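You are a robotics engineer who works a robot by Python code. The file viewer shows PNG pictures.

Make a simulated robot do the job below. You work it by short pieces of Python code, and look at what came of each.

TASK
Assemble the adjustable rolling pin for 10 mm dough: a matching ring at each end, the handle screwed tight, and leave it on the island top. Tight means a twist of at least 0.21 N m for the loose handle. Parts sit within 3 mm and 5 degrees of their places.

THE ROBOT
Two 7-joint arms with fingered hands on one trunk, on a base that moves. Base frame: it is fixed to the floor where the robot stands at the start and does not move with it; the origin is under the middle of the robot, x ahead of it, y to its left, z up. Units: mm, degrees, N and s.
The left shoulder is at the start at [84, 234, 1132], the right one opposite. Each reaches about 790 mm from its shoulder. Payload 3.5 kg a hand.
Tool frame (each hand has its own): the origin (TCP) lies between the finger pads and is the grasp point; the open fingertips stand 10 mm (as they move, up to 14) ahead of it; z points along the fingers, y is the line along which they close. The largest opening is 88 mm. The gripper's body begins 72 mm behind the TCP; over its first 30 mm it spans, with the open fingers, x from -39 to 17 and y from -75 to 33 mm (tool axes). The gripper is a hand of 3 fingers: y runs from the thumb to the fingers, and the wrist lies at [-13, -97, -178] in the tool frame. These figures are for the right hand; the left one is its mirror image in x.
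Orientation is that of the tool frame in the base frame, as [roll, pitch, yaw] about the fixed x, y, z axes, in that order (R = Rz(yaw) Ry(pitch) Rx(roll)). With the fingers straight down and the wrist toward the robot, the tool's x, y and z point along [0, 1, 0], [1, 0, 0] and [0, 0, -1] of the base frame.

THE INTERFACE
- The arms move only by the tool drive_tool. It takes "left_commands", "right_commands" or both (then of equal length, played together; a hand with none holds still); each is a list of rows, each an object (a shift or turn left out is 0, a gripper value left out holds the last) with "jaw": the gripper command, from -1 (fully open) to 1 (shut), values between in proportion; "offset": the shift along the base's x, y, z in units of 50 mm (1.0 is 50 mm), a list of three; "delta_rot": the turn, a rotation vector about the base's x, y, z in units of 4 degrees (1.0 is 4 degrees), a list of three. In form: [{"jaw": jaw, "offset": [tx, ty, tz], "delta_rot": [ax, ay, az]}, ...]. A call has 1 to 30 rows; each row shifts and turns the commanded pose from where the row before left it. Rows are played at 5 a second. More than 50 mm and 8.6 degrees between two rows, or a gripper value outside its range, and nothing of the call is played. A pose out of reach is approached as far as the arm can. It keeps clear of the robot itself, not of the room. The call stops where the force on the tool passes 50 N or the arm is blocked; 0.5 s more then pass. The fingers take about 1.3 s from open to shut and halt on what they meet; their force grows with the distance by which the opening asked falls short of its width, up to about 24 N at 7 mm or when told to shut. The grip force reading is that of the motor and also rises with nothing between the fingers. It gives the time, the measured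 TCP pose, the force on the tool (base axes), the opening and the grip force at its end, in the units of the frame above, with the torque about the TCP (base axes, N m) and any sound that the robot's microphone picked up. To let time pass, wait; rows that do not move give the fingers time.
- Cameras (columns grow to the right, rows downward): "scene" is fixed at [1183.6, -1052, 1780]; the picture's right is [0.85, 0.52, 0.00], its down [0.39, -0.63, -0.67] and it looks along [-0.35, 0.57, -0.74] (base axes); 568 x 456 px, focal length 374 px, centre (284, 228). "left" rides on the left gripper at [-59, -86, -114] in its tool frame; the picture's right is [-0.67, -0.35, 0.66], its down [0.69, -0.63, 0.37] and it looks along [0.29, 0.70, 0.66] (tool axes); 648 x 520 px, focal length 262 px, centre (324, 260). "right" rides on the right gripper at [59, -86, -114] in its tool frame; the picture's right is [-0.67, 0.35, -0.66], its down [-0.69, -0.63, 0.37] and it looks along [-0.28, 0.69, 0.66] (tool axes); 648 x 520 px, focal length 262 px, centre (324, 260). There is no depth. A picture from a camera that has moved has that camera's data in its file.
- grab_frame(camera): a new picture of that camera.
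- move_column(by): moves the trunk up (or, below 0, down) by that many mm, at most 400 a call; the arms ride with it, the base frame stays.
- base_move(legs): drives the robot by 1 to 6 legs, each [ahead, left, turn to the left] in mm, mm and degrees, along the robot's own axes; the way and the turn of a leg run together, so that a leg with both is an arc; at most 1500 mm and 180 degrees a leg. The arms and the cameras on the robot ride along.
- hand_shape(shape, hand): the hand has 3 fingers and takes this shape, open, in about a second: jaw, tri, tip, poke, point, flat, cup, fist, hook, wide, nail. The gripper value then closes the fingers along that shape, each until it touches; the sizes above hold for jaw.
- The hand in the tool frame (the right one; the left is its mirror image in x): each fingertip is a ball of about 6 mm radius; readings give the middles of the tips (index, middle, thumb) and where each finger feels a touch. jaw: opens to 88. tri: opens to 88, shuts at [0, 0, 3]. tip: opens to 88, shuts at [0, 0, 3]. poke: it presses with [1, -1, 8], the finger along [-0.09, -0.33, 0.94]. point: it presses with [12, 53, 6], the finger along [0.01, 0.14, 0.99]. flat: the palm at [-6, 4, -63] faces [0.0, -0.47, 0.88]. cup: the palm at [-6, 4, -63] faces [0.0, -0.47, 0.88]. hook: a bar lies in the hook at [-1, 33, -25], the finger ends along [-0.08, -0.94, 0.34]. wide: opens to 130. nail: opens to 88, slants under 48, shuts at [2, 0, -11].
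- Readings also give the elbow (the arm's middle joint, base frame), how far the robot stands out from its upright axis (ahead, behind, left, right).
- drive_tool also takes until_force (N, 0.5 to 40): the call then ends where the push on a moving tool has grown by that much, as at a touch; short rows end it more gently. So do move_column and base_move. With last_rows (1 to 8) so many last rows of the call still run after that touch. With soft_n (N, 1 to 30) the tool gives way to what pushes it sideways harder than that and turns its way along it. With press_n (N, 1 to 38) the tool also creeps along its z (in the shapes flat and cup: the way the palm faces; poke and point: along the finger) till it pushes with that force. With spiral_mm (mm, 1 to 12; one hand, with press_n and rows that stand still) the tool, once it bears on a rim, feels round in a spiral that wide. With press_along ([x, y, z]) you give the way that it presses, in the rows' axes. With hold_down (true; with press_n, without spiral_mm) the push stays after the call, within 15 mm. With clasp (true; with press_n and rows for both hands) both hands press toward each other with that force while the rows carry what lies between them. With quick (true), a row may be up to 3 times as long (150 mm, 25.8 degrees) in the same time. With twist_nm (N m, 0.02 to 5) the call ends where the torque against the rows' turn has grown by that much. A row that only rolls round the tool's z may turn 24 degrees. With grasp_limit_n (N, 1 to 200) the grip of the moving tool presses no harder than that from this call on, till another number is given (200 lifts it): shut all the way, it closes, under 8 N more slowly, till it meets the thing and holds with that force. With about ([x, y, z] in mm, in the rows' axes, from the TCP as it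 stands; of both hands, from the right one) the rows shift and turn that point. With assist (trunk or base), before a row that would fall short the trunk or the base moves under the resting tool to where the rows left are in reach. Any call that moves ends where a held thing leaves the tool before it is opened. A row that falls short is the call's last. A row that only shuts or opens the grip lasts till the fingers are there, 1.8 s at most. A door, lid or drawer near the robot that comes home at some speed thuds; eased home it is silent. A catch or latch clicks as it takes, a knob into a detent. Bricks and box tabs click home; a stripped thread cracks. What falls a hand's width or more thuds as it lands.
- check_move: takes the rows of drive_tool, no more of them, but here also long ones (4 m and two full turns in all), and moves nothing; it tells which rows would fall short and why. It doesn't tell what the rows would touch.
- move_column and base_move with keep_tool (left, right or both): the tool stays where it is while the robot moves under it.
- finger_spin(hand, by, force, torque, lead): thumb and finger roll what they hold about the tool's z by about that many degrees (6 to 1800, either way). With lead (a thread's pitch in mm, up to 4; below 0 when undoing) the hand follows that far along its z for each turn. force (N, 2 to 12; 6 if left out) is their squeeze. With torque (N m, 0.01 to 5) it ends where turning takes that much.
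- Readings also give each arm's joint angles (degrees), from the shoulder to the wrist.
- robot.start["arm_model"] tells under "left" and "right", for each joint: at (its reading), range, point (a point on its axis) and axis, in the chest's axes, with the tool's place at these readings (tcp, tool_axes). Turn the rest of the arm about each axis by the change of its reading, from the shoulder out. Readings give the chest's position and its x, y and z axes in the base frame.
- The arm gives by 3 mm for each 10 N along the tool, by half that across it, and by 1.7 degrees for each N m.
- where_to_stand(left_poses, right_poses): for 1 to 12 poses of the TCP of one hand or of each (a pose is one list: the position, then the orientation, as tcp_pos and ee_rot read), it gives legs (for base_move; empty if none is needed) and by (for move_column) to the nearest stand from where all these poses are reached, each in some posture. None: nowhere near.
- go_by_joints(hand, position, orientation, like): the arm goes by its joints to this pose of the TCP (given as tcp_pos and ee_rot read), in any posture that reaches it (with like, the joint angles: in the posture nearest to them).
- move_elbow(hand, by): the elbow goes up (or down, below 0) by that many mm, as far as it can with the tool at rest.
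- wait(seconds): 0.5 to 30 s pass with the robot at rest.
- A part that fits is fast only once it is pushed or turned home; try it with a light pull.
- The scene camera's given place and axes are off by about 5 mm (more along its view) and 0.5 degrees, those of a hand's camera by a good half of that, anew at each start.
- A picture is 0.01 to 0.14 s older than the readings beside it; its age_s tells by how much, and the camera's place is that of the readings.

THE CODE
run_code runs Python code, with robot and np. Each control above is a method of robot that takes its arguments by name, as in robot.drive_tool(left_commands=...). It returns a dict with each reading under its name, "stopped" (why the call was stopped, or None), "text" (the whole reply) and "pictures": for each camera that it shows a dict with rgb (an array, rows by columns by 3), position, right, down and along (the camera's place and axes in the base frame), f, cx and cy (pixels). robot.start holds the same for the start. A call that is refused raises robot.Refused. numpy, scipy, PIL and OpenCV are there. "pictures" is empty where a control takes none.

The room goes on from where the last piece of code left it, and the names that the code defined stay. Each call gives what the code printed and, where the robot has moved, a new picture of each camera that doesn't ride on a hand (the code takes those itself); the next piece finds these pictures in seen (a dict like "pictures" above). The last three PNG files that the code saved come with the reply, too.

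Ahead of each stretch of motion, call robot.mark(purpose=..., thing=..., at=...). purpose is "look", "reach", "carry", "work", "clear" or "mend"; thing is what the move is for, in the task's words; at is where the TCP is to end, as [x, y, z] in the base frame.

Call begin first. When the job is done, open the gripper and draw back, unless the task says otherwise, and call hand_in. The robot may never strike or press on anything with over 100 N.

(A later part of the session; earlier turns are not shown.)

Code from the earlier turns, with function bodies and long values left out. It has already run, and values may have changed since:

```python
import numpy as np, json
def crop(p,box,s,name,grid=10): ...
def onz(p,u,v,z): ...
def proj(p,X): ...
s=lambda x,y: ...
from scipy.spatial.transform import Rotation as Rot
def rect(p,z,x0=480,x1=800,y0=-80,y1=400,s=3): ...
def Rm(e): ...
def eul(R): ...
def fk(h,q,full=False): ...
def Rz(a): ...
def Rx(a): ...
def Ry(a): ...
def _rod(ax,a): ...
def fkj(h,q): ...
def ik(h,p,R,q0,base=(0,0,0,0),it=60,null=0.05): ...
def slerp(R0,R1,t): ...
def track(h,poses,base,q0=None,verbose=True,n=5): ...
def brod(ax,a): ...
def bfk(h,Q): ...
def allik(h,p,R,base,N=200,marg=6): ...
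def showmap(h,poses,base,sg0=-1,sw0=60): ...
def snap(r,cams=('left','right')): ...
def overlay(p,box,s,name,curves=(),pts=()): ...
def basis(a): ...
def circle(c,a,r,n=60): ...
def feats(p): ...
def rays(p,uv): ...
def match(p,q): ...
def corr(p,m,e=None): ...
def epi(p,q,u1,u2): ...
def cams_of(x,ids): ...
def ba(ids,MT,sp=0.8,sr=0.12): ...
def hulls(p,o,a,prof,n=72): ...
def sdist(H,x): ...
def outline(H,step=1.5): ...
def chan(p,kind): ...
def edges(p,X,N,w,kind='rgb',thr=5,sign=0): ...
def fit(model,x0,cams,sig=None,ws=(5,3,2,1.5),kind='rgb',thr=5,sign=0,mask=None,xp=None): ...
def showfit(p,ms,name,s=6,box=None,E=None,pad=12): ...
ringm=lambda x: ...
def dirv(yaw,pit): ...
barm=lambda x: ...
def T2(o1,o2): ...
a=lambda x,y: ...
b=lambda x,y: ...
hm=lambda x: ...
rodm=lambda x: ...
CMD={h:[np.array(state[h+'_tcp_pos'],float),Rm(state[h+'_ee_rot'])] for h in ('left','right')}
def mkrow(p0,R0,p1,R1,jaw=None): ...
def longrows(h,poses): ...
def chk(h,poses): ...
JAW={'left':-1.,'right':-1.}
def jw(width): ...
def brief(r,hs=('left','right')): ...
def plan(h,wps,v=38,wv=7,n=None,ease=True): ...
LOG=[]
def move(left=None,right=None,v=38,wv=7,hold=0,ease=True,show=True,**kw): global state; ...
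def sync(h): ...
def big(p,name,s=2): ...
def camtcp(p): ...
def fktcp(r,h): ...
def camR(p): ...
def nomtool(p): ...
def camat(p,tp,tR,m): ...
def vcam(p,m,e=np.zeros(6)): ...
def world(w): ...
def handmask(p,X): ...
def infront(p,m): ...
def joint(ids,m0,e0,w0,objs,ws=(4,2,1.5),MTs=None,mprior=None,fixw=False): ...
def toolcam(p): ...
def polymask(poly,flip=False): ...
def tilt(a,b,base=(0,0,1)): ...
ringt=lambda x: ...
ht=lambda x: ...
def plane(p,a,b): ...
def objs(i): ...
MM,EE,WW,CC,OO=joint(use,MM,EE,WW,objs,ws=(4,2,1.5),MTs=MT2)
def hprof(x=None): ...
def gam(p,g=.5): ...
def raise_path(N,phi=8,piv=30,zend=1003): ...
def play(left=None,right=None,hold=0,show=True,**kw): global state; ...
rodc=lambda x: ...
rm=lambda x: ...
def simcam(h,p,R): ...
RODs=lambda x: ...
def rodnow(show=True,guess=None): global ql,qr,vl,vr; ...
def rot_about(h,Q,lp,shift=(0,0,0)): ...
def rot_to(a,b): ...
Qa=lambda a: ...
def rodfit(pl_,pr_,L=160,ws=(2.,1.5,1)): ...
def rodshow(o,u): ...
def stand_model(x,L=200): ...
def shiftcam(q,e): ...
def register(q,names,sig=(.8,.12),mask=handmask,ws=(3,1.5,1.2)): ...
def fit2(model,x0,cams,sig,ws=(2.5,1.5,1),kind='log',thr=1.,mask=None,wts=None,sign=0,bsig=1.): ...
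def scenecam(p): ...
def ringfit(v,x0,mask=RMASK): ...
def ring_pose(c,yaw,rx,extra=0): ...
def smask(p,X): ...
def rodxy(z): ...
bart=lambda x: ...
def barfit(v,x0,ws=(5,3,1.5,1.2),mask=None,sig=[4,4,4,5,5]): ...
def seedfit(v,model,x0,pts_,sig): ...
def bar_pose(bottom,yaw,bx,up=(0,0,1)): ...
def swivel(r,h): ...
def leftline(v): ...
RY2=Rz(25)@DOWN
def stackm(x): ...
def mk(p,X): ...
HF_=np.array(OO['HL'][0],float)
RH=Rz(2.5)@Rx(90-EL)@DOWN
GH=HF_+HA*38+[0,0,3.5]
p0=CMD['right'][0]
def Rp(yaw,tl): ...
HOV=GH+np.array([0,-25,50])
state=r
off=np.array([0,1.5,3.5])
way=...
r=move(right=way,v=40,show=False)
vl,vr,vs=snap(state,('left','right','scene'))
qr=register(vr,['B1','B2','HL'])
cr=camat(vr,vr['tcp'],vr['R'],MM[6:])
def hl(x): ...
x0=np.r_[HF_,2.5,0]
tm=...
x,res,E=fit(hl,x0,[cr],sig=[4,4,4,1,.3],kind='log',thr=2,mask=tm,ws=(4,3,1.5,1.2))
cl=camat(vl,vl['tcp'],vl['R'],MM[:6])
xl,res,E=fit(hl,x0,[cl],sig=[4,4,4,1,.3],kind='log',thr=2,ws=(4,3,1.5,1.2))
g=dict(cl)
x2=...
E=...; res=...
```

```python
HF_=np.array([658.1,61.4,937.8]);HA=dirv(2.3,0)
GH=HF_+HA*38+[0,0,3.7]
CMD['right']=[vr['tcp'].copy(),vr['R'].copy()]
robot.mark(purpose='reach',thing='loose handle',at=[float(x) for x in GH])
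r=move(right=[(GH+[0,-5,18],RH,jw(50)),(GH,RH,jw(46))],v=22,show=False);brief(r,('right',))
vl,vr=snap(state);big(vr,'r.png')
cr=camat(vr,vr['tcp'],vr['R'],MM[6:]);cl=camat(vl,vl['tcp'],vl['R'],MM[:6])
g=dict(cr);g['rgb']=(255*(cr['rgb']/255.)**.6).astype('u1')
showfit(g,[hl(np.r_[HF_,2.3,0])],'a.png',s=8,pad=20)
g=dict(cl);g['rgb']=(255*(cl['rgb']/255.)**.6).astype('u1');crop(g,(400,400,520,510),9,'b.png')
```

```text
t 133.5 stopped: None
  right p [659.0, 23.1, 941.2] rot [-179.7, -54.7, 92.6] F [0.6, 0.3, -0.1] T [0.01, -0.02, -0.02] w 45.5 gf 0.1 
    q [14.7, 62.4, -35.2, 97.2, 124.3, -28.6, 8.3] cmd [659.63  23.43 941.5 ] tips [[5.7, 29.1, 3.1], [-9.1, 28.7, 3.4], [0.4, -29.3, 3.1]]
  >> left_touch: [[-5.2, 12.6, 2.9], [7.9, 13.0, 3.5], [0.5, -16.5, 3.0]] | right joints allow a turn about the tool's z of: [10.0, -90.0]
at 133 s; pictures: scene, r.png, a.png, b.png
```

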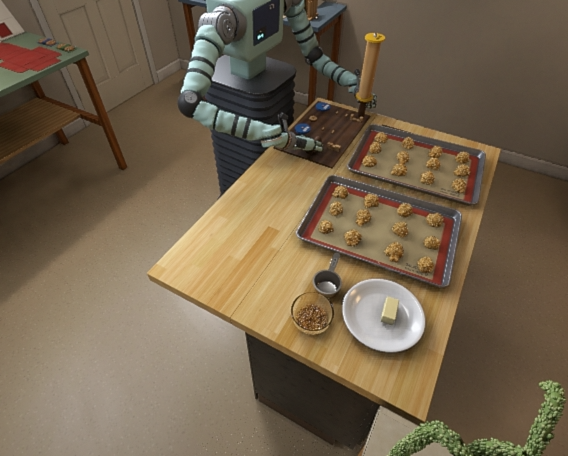

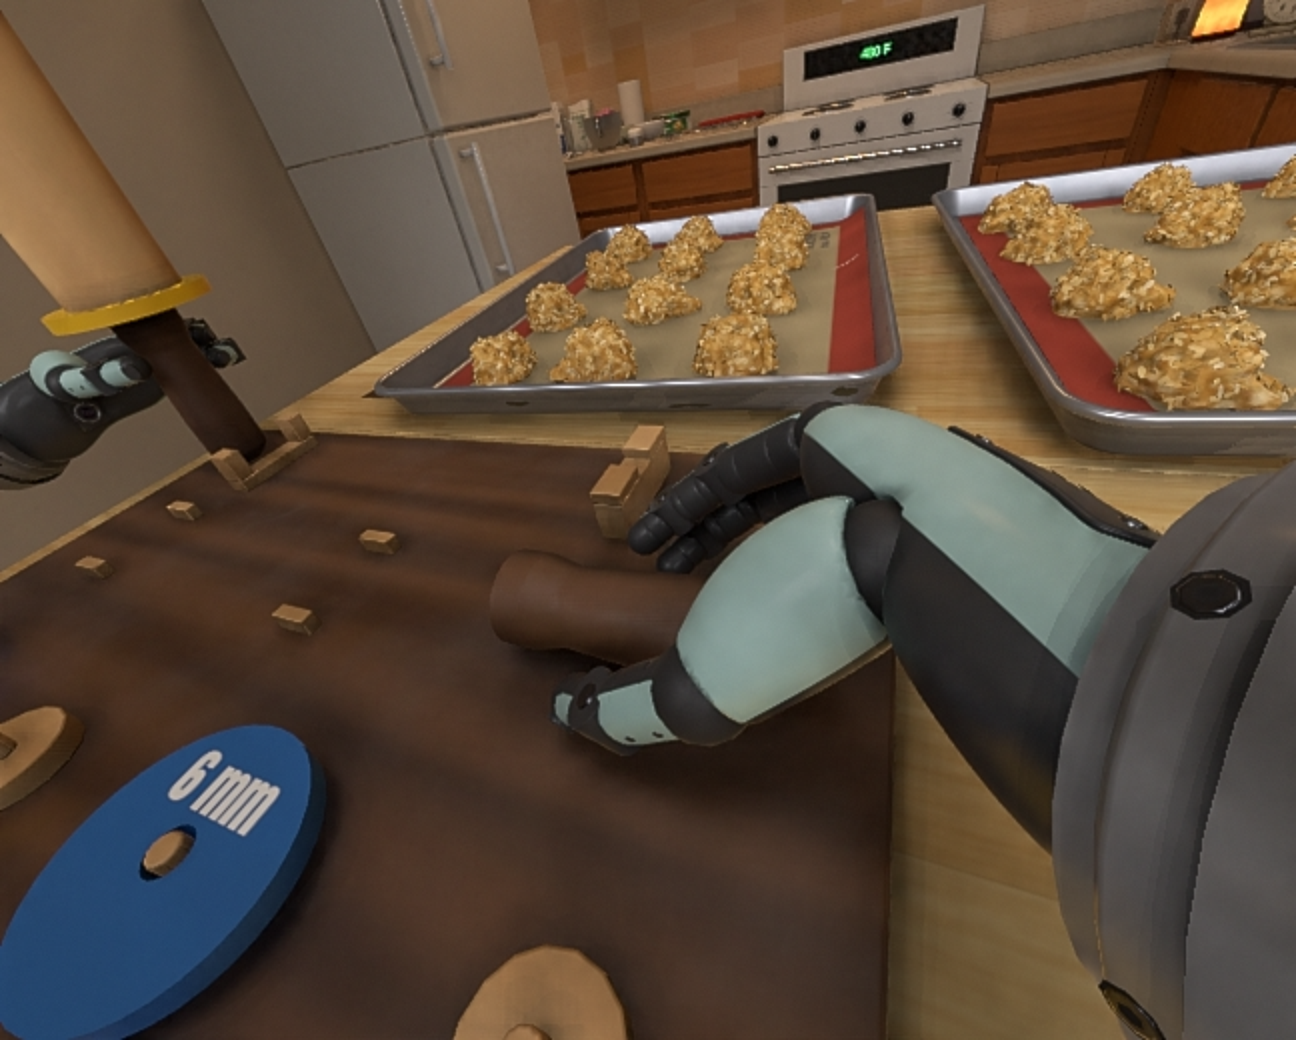

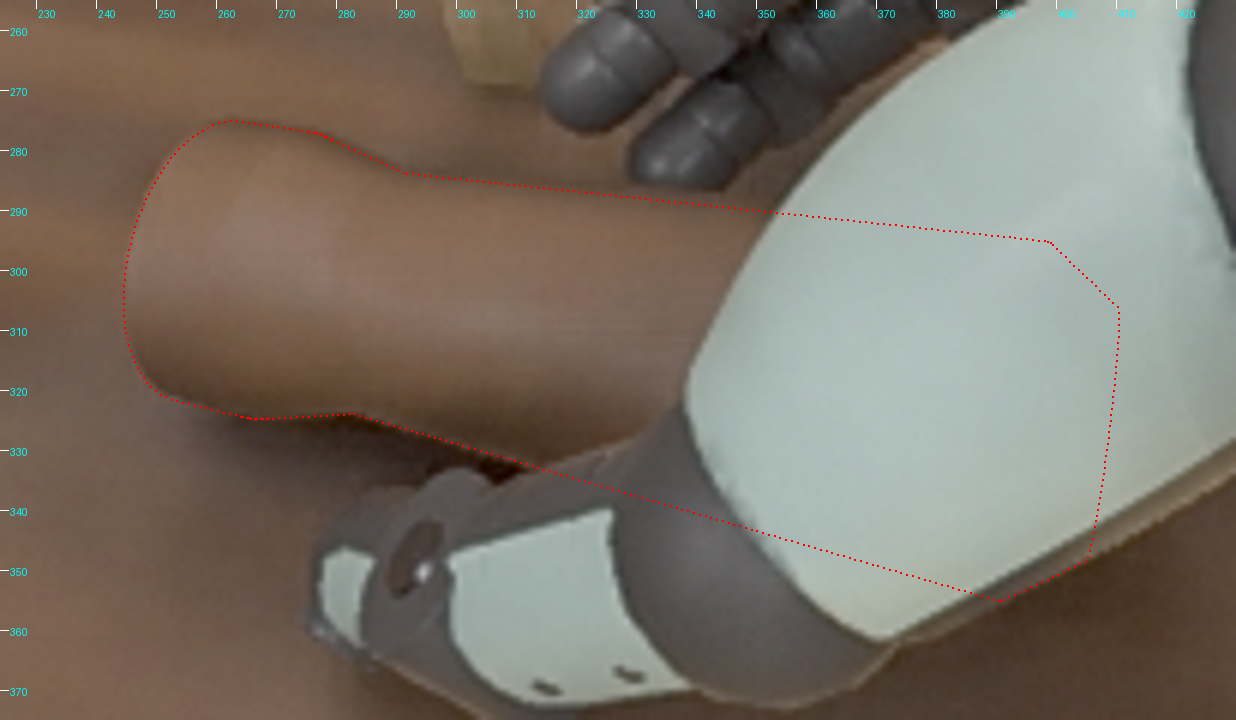

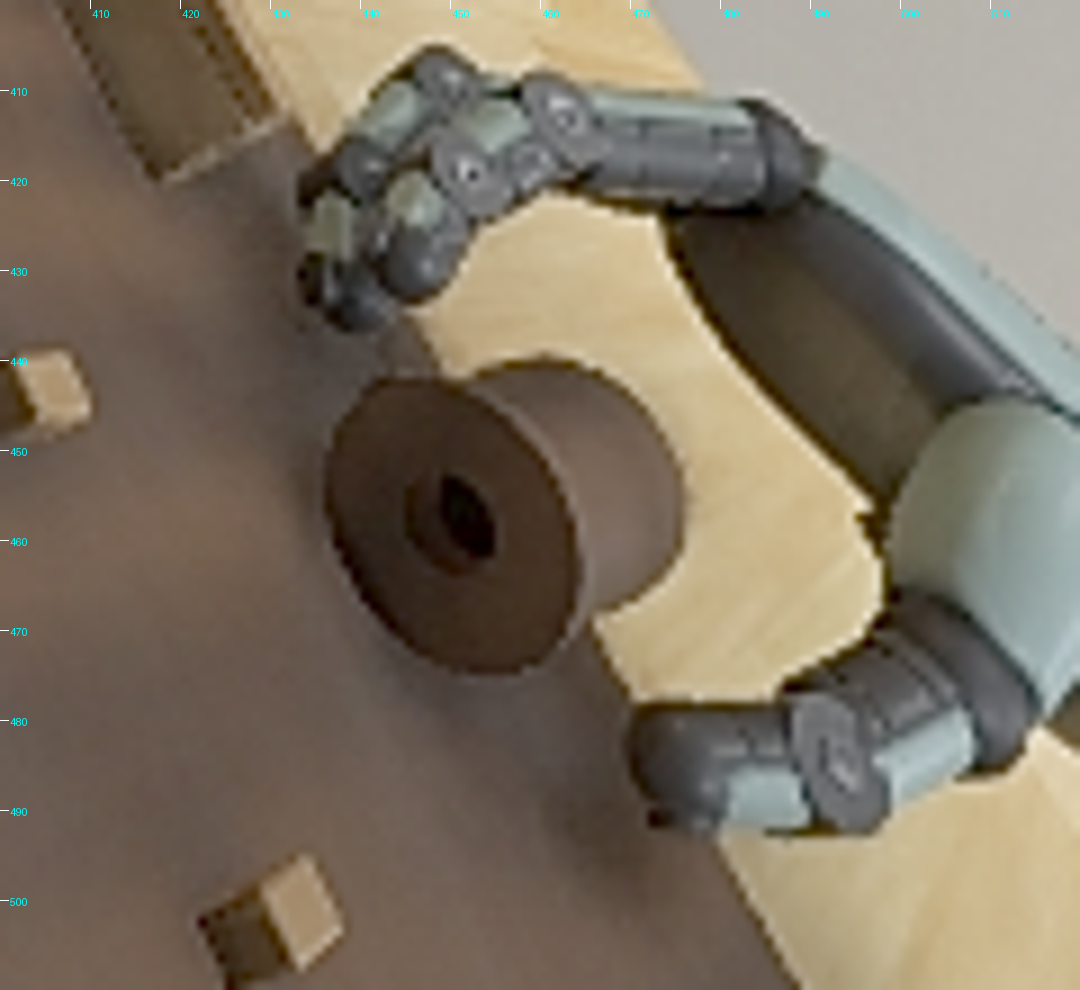

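```python
r=robot.drive_tool(right_commands=[{'jaw':1}],grasp_limit_n=12);state=r;LOG.append(r);JAW['right']=1;brief(r,('right',))
if 18<r['right_gripper_width']<32 and not r['stopped']:
    robot.mark(purpose='carry',thing='loose handle',at=[724,323,1290])
    r=move(right=[(GH+[0,0,40],RH)],v=22,show=False);brief(r,('right',))
vl,vr=snap(state);tc=toolcam(vr)
def ht(x): return (x[:3],-Rot.from_rotvec(np.radians([x[3],x[4],0])).apply([0,0,1]),hprof())
hx0=np.r_[RH.T@(HF_-GH),0,35];print(hx0)
HM=polymask([(270,362),(276,338),(296,326),(330,322),(340,300),(350,284),(300,280),(310,250),(440,220),(440,380),(300,385)])
hx,res,E=fit(ht,hx0,[tc],sig=[3,2,3,4,6],kind='log',thr=2,mask=HM,ws=(5,3,1.5,1.2));print(hx,res)
g=dict(tc);g['rgb']=(255*(tc['rgb']/255.)**.6).astype('u1');showfit(g,[ht(hx)],'a.png',E=E[0],s=8,pad=20)
g=dict(vl);g['rgb']=(255*(vl['rgb']/255.)**.6).astype('u1');crop(g,(420,380,560,500),8,'b.png')
```

```text
t 135.0 stopped: None
  right p [658.9, 23.0, 941.4] rot [-179.7, -54.7, 92.6] F [0.6, 0.7, 0.4] T [0.02, -0.02, -0.01] w 23.1 gf 11.9 
    q [14.7, 62.5, -35.2, 97.2, 124.2, -28.5, 8.3] cmd [659.63  23.43 941.5 ] tips [[4.8, 16.7, 3.4], [-8.8, 18.1, 3.7], [0.0, -17.9, 1.7]]
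  >> left_mean force: [0.06, 0.08, 2.52] | left_touch: [[-5.4, 13.1, 3.2], [9.5, 12.6, 3.2], [-0.1, -15.8, 2.8]] | right_mean force: [0.35, -0.03, 0.18] | right_touch: [[3.7, 13.3, 3.7], [-8.8, 14.4, 3.9], [0.4, -13.3, 3.9]] | right joints allow a turn about the tool's z of: [10.0, -90.0]
t 136.1 stopped: None
  right p [660.1, 22.4, 980.1] rot [-179.7, -54.6, 92.4] F [-0.2, -0.3, -1.0] T [-0.01, 0.04, 0.01] w 23.0 gf 12.0 
    q [17.0, 68.6, -36.0, 102.9, 122.8, -26.6, 15.3] cmd [659.63  23.43 981.5 ] tips [[4.8, 16.7, 3.4], [-8.8, 18.1, 3.7], [0.0, -17.9, 1.7]]
  >> left_touch: [[-4.7, 12.3, 2.8], [9.9, 13.2, 3.9], [-0.3, -16.2, 3.0]] | right_touch: [[4.0, 12.6, 4.3], [-9.3, 14.3, 2.9], [0.4, -15.4, 2.0]] | right joints allow a turn about the tool's z of: [10.0, -90.0]
[18.76  0.13 33.25  0.   35.  ]
[18.68 -1.19 32.08  0.74 32.83] [0.16]
at 136 s; pictures: scene, a.png, b.png
```

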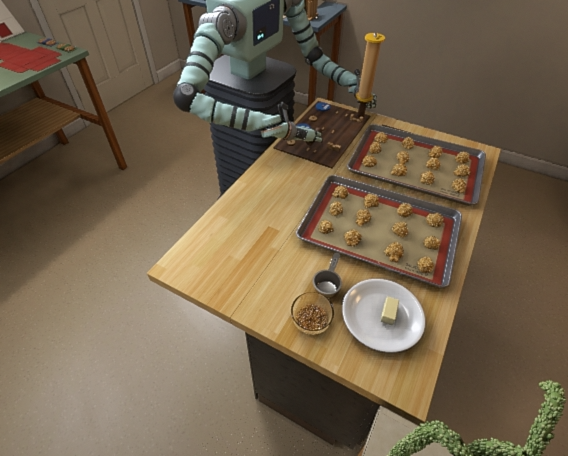

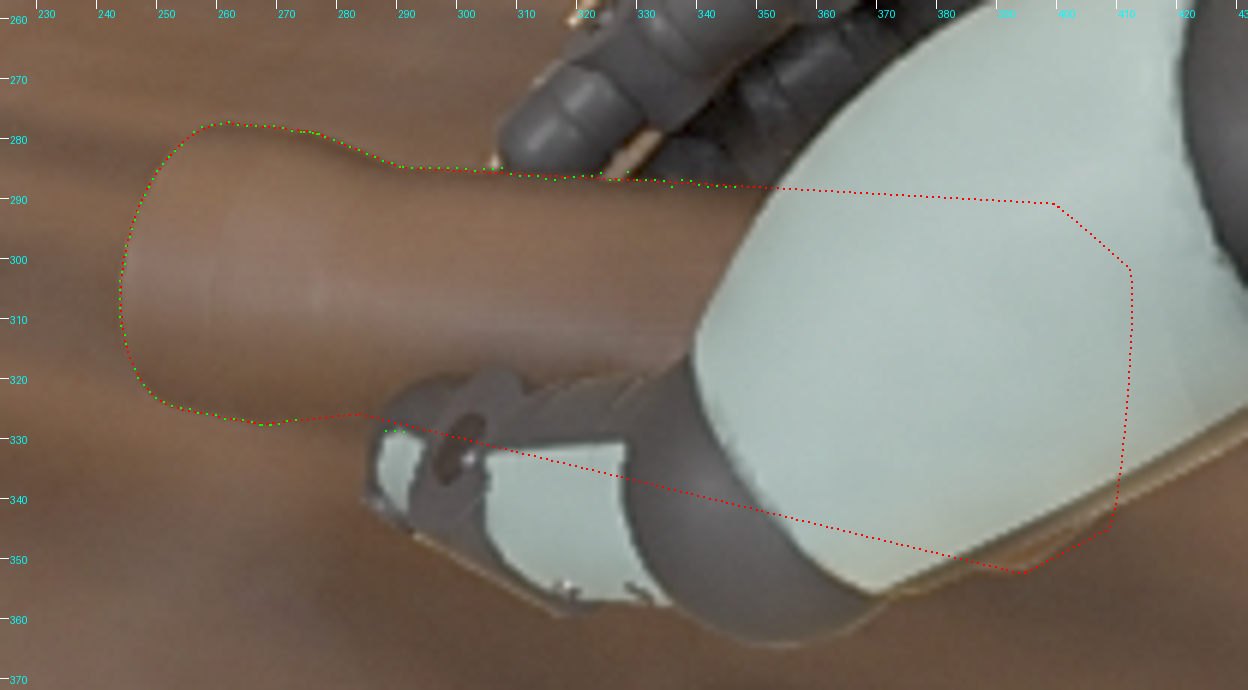

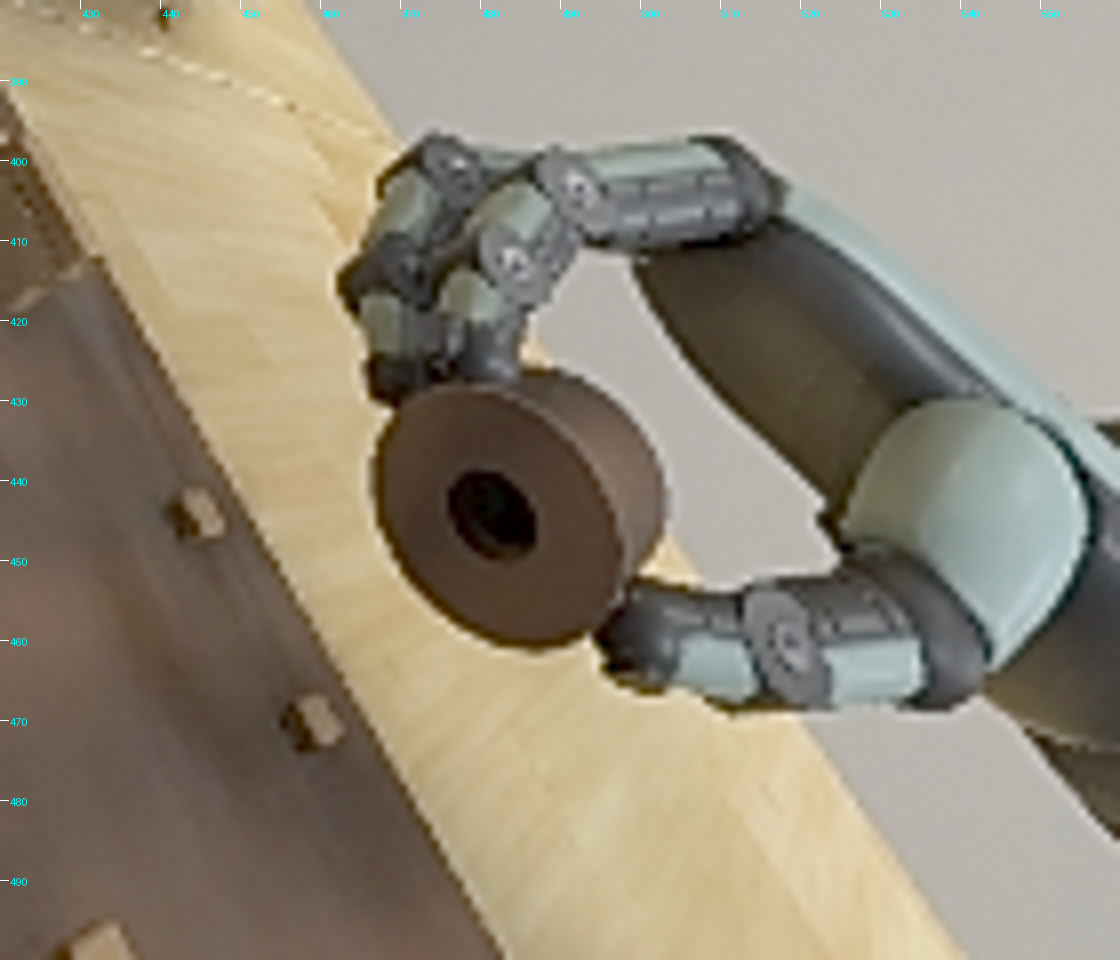

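```python
def hpose(face,yaw,hx,up=(0,0,1)):
    o,a,_=ht(hx);R0=Rp(yaw,-hx[4]);R=rot_to(R0@a,up)@R0
    return (np.array(face,float)-R@o,R)
TIPW=np.array([723.6,324.8,1260.])
Y0=130
fin=hpose(TIPW+[0,0,15],Y0,hx);print(fin[0],eul(fin[1]))
way=[(np.array([665,90,1130.]),Rp(Y0*.25,25)),(np.array([682,195,1285.]),Rp(Y0*.6,-10)),(np.array([710,280,1322.]),Rp(Y0*.9,-29)),fin]
c=robot.check_move(right_commands=longrows('right',way+[hpose(TIPW+[0,0,-3],y,hx) for y in range(Y0,-1,-13)]));print(c['text'])
if c['text'].startswith('every'):
    robot.mark(purpose='carry',thing='loose handle',at=[float(v) for v in hpose(TIPW,Y0,hx)[0]])
    r=move(right=way,v=38,wv=7.5,show=False);brief(r)
    vl,vr,vs=snap(state,('left','right','scene'));big(vr,'r.png');crop(vs,(330,0,410,130),8,'s.png')
```

```text
[ 721.82  324.27 1312.1 ] [ 179.17   32.83 -140.45]
every row is in reach
right fingertips at the last pose, as now bent (base frame): [[741.0, 327.0, 1289.0], [742.0, 315.0, 1297.0], [706.0, 324.0, 1292.0]]
t 141.8 stopped: None
  left p [725.0, 326.7, 987.8] rot [-19.9, 82.8, -108.3] F [0.5, -0.3, 3.0] T [0.01, 0.01, 0.03] w 21.0 gf 13.4 
    q [16.3, 18.1, -18.6, 79.5, 133.0, -38.0, 4.7] cmd [725.5 325.  987.7] tips [[-4.4, 16.4, 3.8], [8.9, 16.8, 3.2], [0.6, -19.6, 3.2]]
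  right p [720.6, 321.3, 1315.5] rot [179.4, 33.3, -140.2] F [0.2, 0.4, -0.4] T [0.01, -0.01, 0.01] w 21.8 gf 12.0 
    q [90.7, 25.9, -36.3, 68.4, 135.0, -100.5, -47.1] cmd [ 721.82  324.27 1312.1 ] tips [[4.9, 15.4, 3.2], [-10.2, 17.3, 2.8], [-0.3, -18.1, 2.4]]
  >> left_touch: [[-4.9, 12.6, 3.5], [9.5, 12.6, 3.0], [0.4, -15.7, 2.6]] | right_touch: [[4.0, 13.5, 4.6], [-9.3, 13.5, 3.0], [-0.6, -15.1, 2.8]] | right joints allow a turn about the tool's z of: [160.0, -190.0]
at 142 s; pictures: scene, r.png, s.png
```

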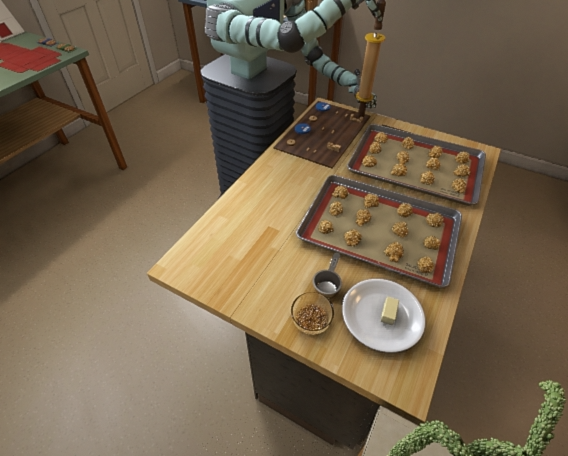

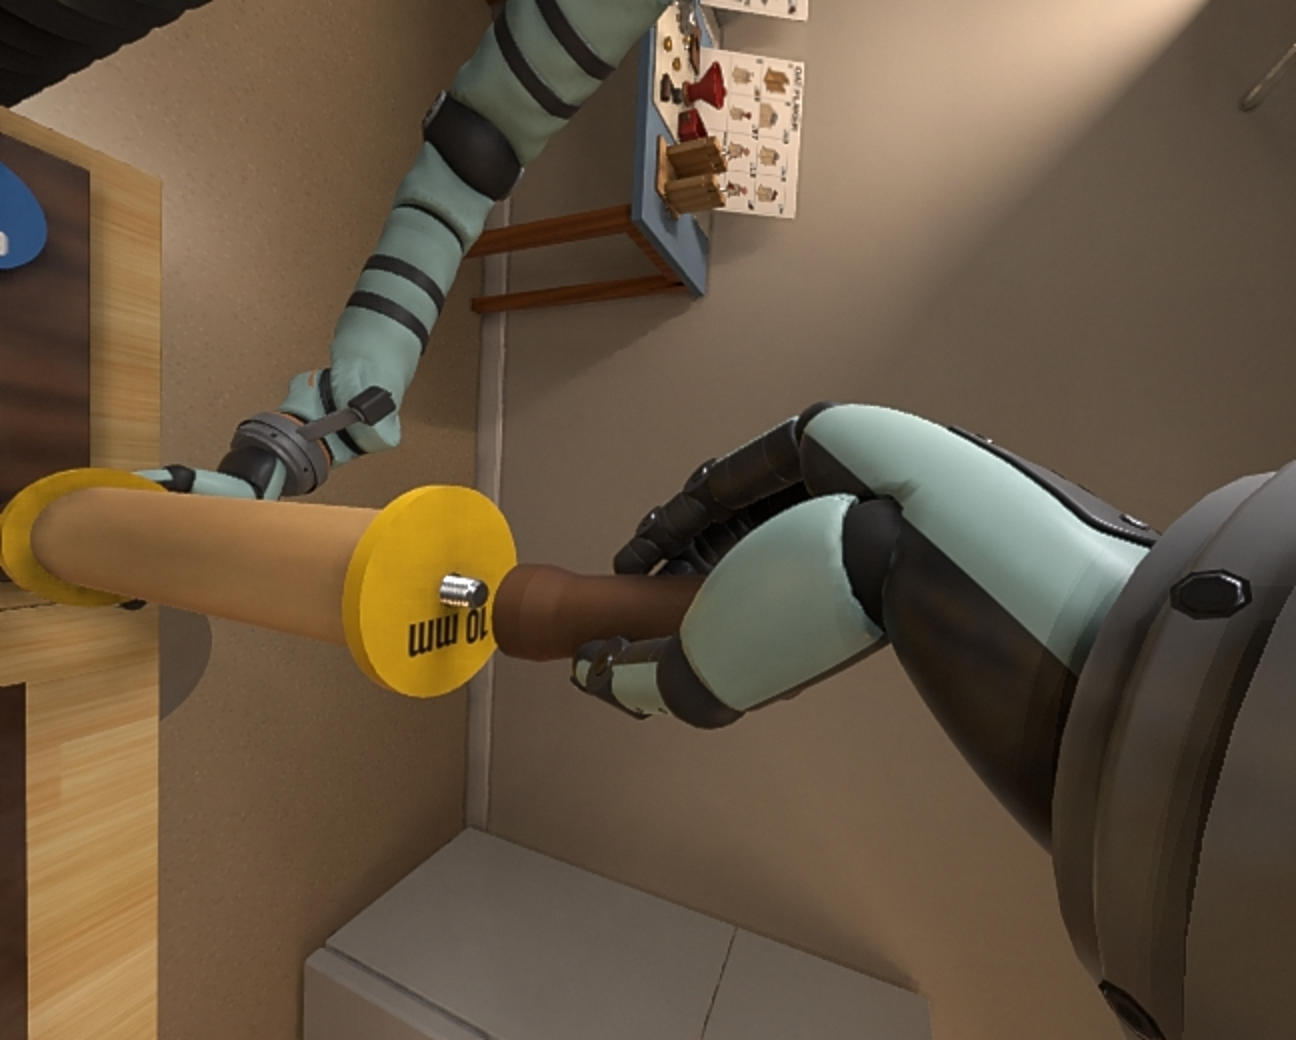

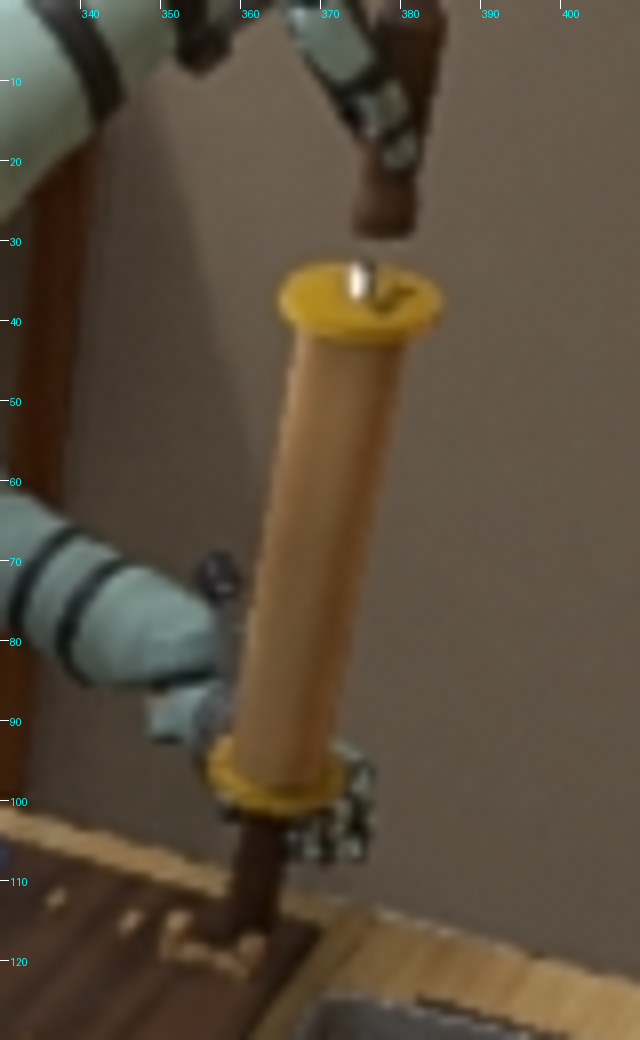

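```python
tc=toolcam(vr);p_,R_=vr['tcp'],vr['R']
HM=polymask([(281,345),(283,325),(300,315),(332,318),(340,300),(350,284),(345,280),(303,282),(310,250),(440,220),(440,380),(300,385)])
def hfit(tc,hx0,mask=HM,ws=(6,4,2,1.5,1.2),show='a.png',sig=[3,1.5,3,3,8]):
    hx,res,E=fit(ht,hx0,[tc],sig=sig,kind='log',thr=2,mask=mask,ws=ws)
    o,a,_=ht(hx);print('handle',hx,res,'axis at grip',o+a*38)
    g=dict(tc);g['rgb']=(255*(tc['rgb']/255.)**.7).astype('u1')
    if show: showfit(g,[ht(hx)],show,E=E[0],s=8,pad=20)
    return hx
hx1=hfit(tc,np.array([16,-1,34,0,27]))
def st2(x): return (x[:3],Rot.from_rotvec(np.radians([x[3],x[4],0])).apply([0,0,1]),[(0,35),(7,35),(7,25),(227,25),(227,35),(234,35)])
def sfit(tc,v,hx,x0=None,show='b.png',top=None):
    if x0 is None:
        o=v['R'].T@((TIPW-[0,0,11.8] if top is None else top)-v['tcp']);a=v['R'].T@np.array([0,0,-1.]);x0=np.r_[o,np.degrees(-a[1]),np.degrees(np.arctan2(a[0],a[2]))]
    H=hulls(tc,*ht(hx))
    x,res,E=fit(st2,x0,[tc],sig=[5,5,5,2,2],mask=lambda p,X:(sdist(H,X)>3)&handmask(p,X),thr=3,ws=(6,4,2,1.5,1.2))
    o,a,_=st2(x);print('stack',x,res,'world top',v['tcp']+v['R']@o,'lean',v['R']@-a)
    if show: showfit(tc,[st2(x),(o,a,[(-11.8,3.5),(-10.3,5),(0,5)])],show,E=E[0],s=6,pad=10)
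    return x
sx=sfit(tc,vr,hx1)
o,a,_=st2(sx)
overlay(tc,(205,270,275,325),16,'c.png',curves=[circle(o,a,5.7),circle(o-10.3*a,a,5),circle(o-11.8*a,a,3.5)])
oh,ah,_=ht(hx1);print('face world',p_+R_@oh,'handle up',R_@ah)
```

```text
handle [15.56 -1.11 34.36  1.21 28.74] [0.14] axis at grip [-2.71 -0.34  1.05]
stack [33.82  0.19 56.82  0.51 33.12] [0.13] world top [ 722.35  323.78 1249.45] lean [-0. -0.  1.]
face world [ 725.58  324.47 1278.23] handle up [-0.07 -0.04  1.  ]
at 142 s; pictures: a.png, b.png, c.png
```

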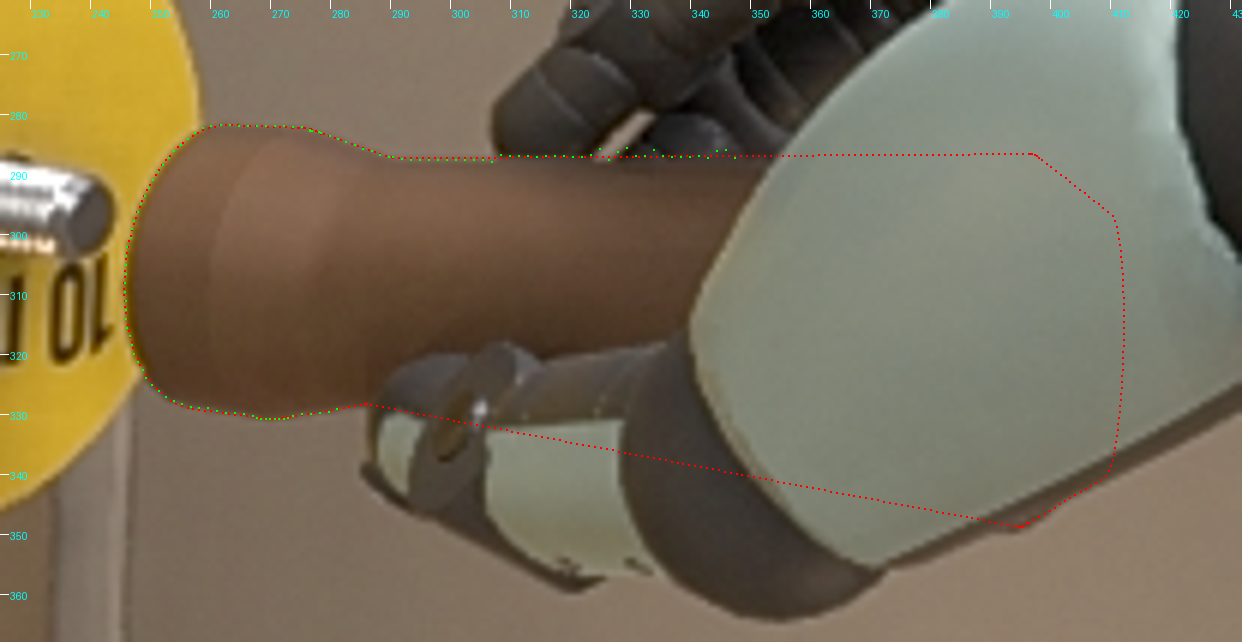

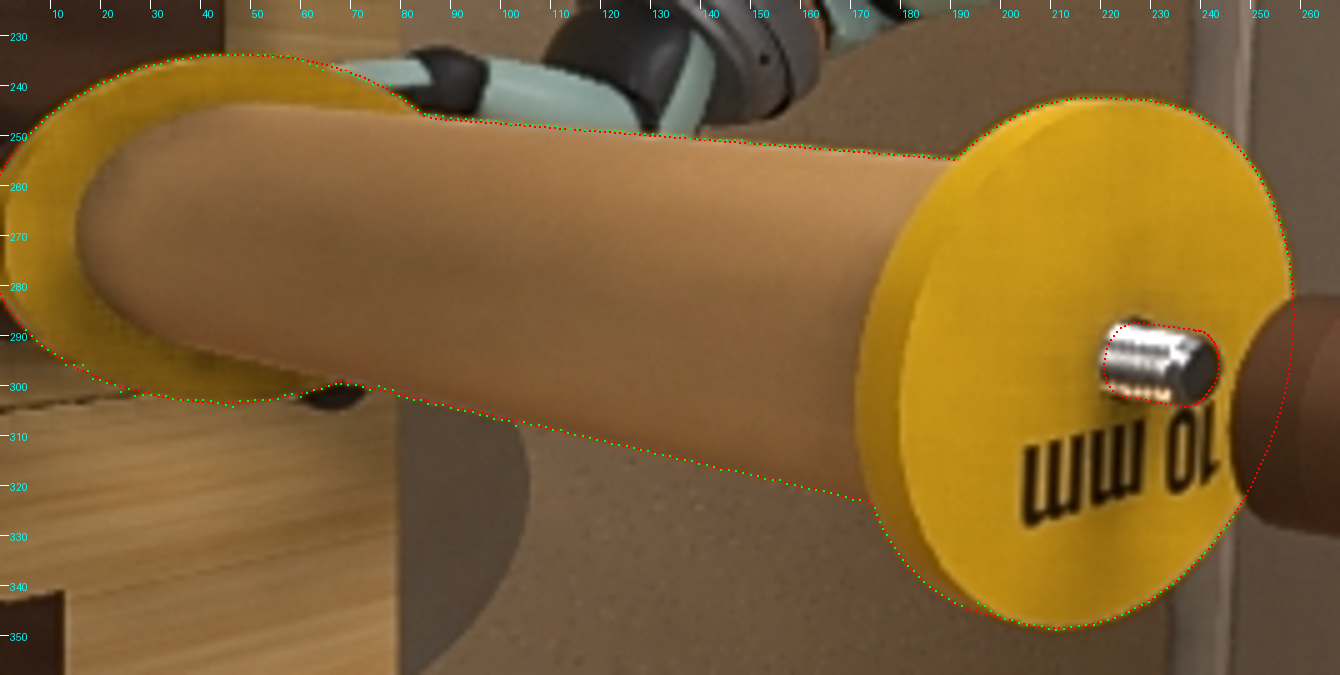

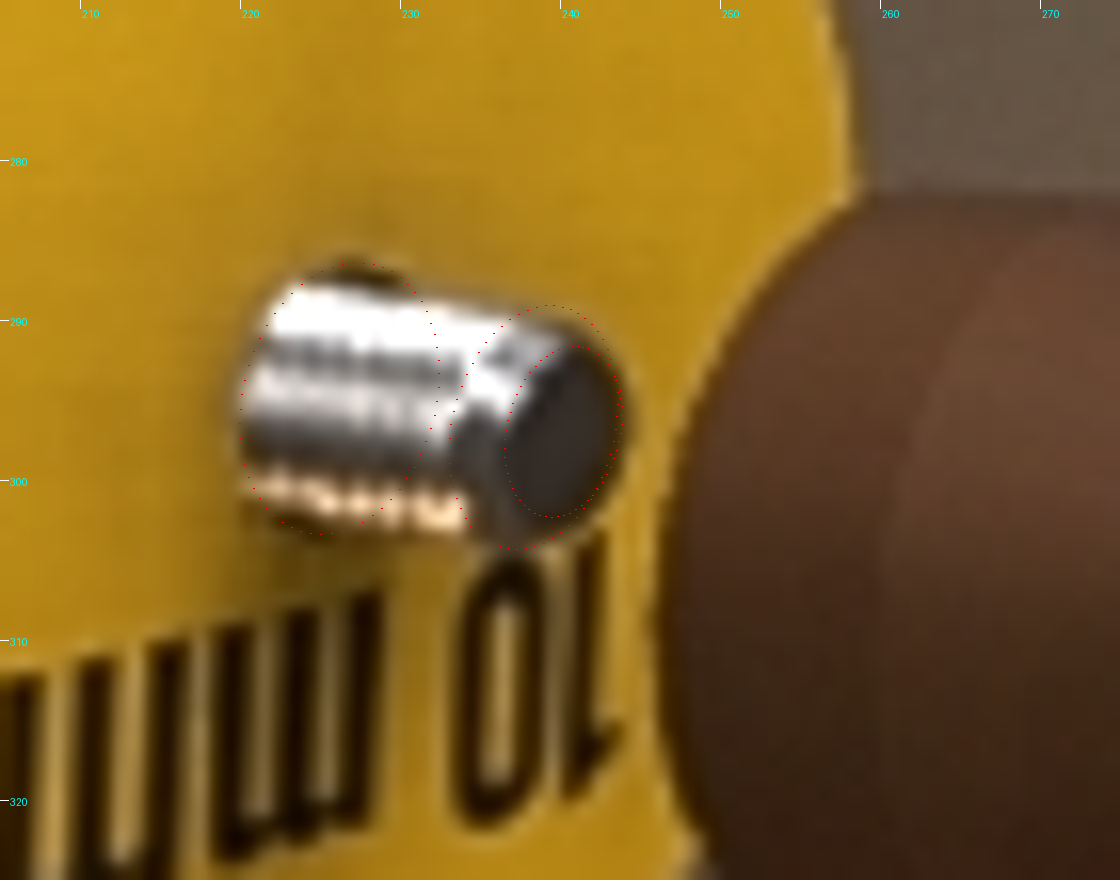

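```python
def align(v,hx,sx,gap,tiplen=11.8):
    """new commanded pose (from CMD) that puts the handle's face 'gap' above the tip, coaxial"""
    p,R=CMD['right'];oh,ah,_=ht(hx);o,a,_=st2(sx)
    tip=p+R@(o-a*tiplen);up=R@-a
    Rn=rot_to(R@ah,up)@R
    return (tip+up*gap-Rn@oh,Rn)
def rel(v,hx,sx,tiplen=11.8):
    oh,ah,_=ht(hx);o,a,_=st2(sx);d=oh-(o-a*tiplen);ax=-d@a
    print('face over tip %.1f'%ax,'side',v['R']@(d+a*ax),'angle %.1f'%np.degrees(np.arccos(-ah@a)),'handle up',v['R']@ah,'stack up',v['R']@-a)
rel(vr,hx1,sx)
tg=align(vr,hx1,sx,4.5);print(tg[0],eul(tg[1]))
r=move(right=[tg],v=10,wv=3,show=False);brief(r,('right',))
vr,=snap(state,('right',));tc=toolcam(vr)
hx2=hfit(tc,hx1,ws=(3,2,1.5,1.2));sx2=sfit(tc,vr,hx2);rel(vr,hx2,sx2)
```

```text
face over tip 17.0 side [3.3  0.76 0.01] angle 4.4 handle up [-0.07 -0.04  1.  ] stack up [-0. -0.  1.]
[ 720.92  325.01 1299.96] [ 178.44   28.45 -140.81]
t 142.9 stopped: None
  right p [721.1, 323.4, 1301.7] rot [178.6, 29.0, -140.5] F [-0.5, -0.3, -0.8] T [-0.03, 0.01, 0.03] w 21.8 gf 11.4 
    q [91.5, 24.7, -38.0, 65.0, 137.8, -103.1, -45.6] cmd [ 720.92  325.01 1299.96] tips [[4.9, 15.4, 3.2], [-10.2, 17.3, 2.8], [-0.3, -18.1, 2.4]]
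  >> left_touch: [[-4.5, 12.9, 4.1], [9.1, 13.2, 3.2], [-0.2, -16.2, 3.1]] | right_touch: [[3.5, 13.0, 4.4], [-9.2, 14.3, 3.3], [-1.1, -14.7, 3.3]] | right joints allow a turn about the tool's z of: [160.0, -60.0]
handle [15.6  -1.22 34.36  1.57 29.  ] [0.14] axis at grip [-2.82 -0.23  1.13]
stack [24.19 -2.23 48.37  1.25 28.89] [0.12] world top [ 723.55  324.06 1247.63] lean [-0. -0.  1.]
face over tip 4.6 side [0.14 0.99 0.  ] angle 0.3 handle up [-0.  0.  1.] stack up [-0. -0.  1.]
at 143 s; pictures: scene, a.png, b.png
```

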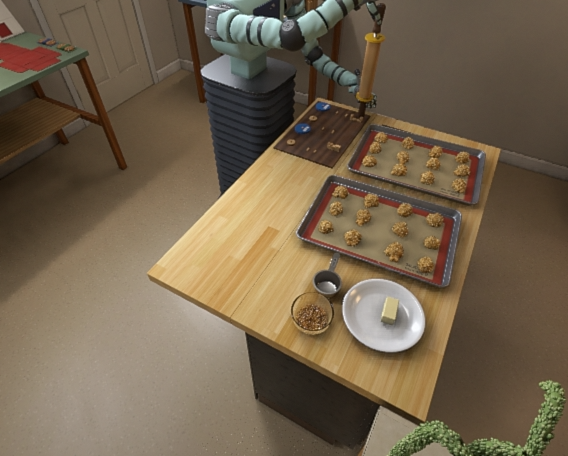

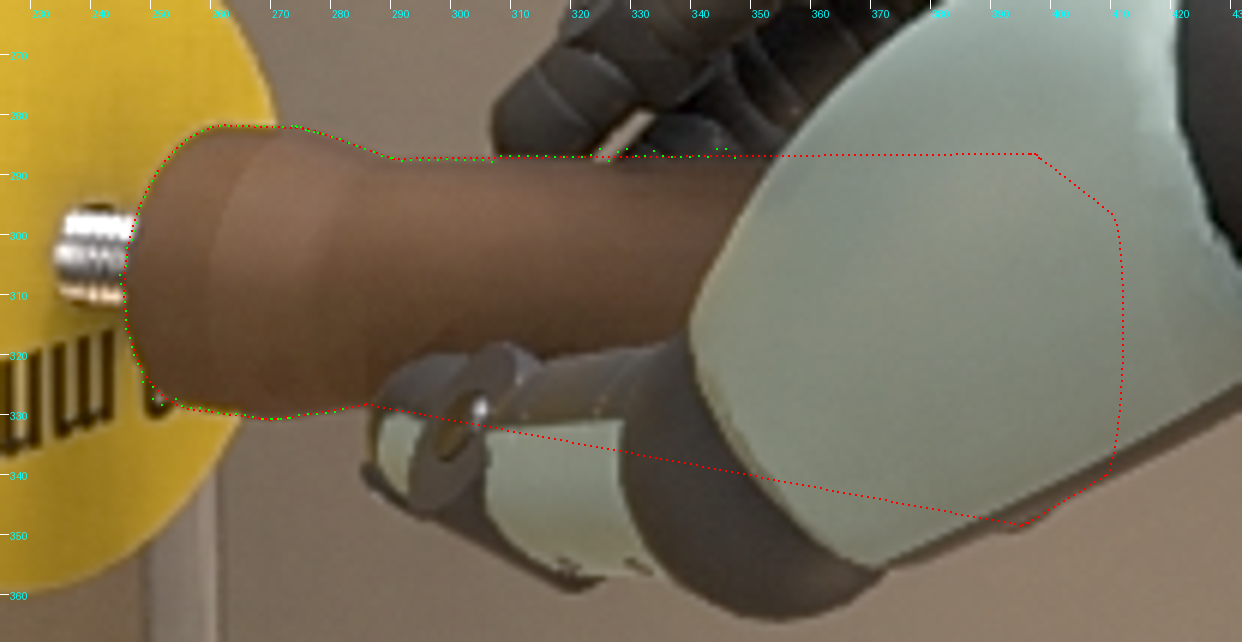

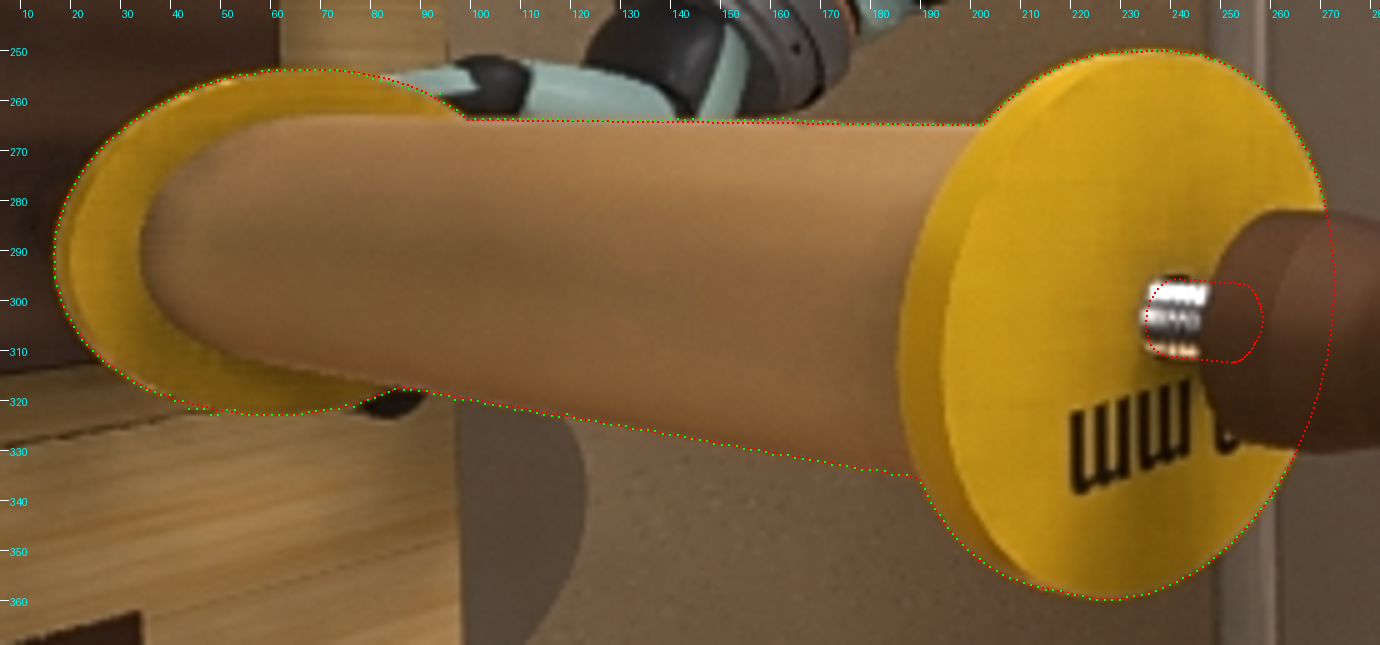

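```python
tg=align(vr,hx2,sx2,1.0)
robot.mark(purpose='work',thing='loose handle',at=[float(v) for v in tg[0]-[0,0,5]])
r=play(right=[(CMD['right'][0]*.5+tg[0]*.5,tg[1]),tg],show=False);brief(r,('right',))
r=robot.drive_tool(right_commands=[{'jaw':1}]*5,press_n=3,press_along=[0,0,-1]);state=r;LOG.append(r);sync('right');brief(r)
vr,=snap(state,('right',));tc=toolcam(vr)
hx3=hfit(tc,hx2,ws=(3,2,1.5,1.2));sx3=sfit(tc,vr,hx3);rel(vr,hx3,sx3)
```

```text
t 143.6 stopped: None
  right p [720.0, 322.9, 1298.5] rot [178.7, 29.0, -140.5] F [-0.5, -0.9, -0.4] T [0.01, -0.02, -0.01] w 21.8 gf 12.0 
    q [90.8, 25.0, -38.0, 66.0, 137.4, -102.7, -45.6] cmd [ 720.82  323.82 1296.32] tips [[4.9, 15.4, 3.2], [-10.2, 17.3, 2.8], [-0.3, -18.1, 2.4]]
  >> left_touch: [[-5.6, 13.0, 4.4], [8.5, 13.2, 4.3], [-0.4, -16.1, 3.0]] | right_touch: [[3.6, 12.9, 4.1], [-8.9, 14.1, 2.7], [-1.5, -15.2, 3.2]] | right joints allow a turn about the tool's z of: [160.0, -60.0]
t 144.8 stopped: None
  left p [725.2, 326.9, 987.7] rot [-19.9, 82.8, -108.3] F [-0.1, 1.5, 3.0] T [-0.01, 0.02, 0.0] w 21.1 gf 13.0 
    q [16.3, 18.1, -18.6, 79.5, 133.0, -37.9, 4.7] cmd [725.5 325.  987.7] tips [[-4.4, 16.4, 3.8], [8.9, 16.8, 3.2], [0.6, -19.6, 3.2]]
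  right p [720.6, 321.8, 1291.8] rot [178.7, 29.0, -140.5] F [-0.8, -0.5, -1.6] T [0.02, 0.0, -0.01] w 21.3 gf 12.3 
    q [90.0, 25.0, -38.0, 66.6, 136.9, -102.3, -45.8] cmd [ 720.6  321.8 1291.8] tips [[4.9, 15.4, 3.2], [-10.2, 17.3, 2.8], [0.1, -19.6, 2.7]]
  >> left_mean force: [-0.21, -0.01, 2.8] | left_touch: [[-4.8, 12.9, 3.9], [9.6, 12.9, 2.9], [-0.2, -15.3, 3.2]] | right_mean force: [0.29, 0.22, -0.59] | right_touch: [[4.0, 12.5, 3.5], [-9.0, 13.5, 4.0], [0.3, -14.4, 2.8]] | right joints allow a turn about the tool's z of: [160.0, -60.0]
handle [15.17 -1.27 34.98  2.   28.25] [0.16] axis at grip [-2.81  0.    1.53]
stack [17.94 -0.43 41.06  1.27 29.05] [0.13] world top [ 723.53  324.86 1247.19] lean [-0.  0.  1.]
face over tip -5.2 side [ 0.22 -1.09  0.  ] angle 1.1 handle up [-0.02  0.    1.  ] stack up [-0.  0.  1.]
at 145 s; pictures: scene, a.png, b.png
```

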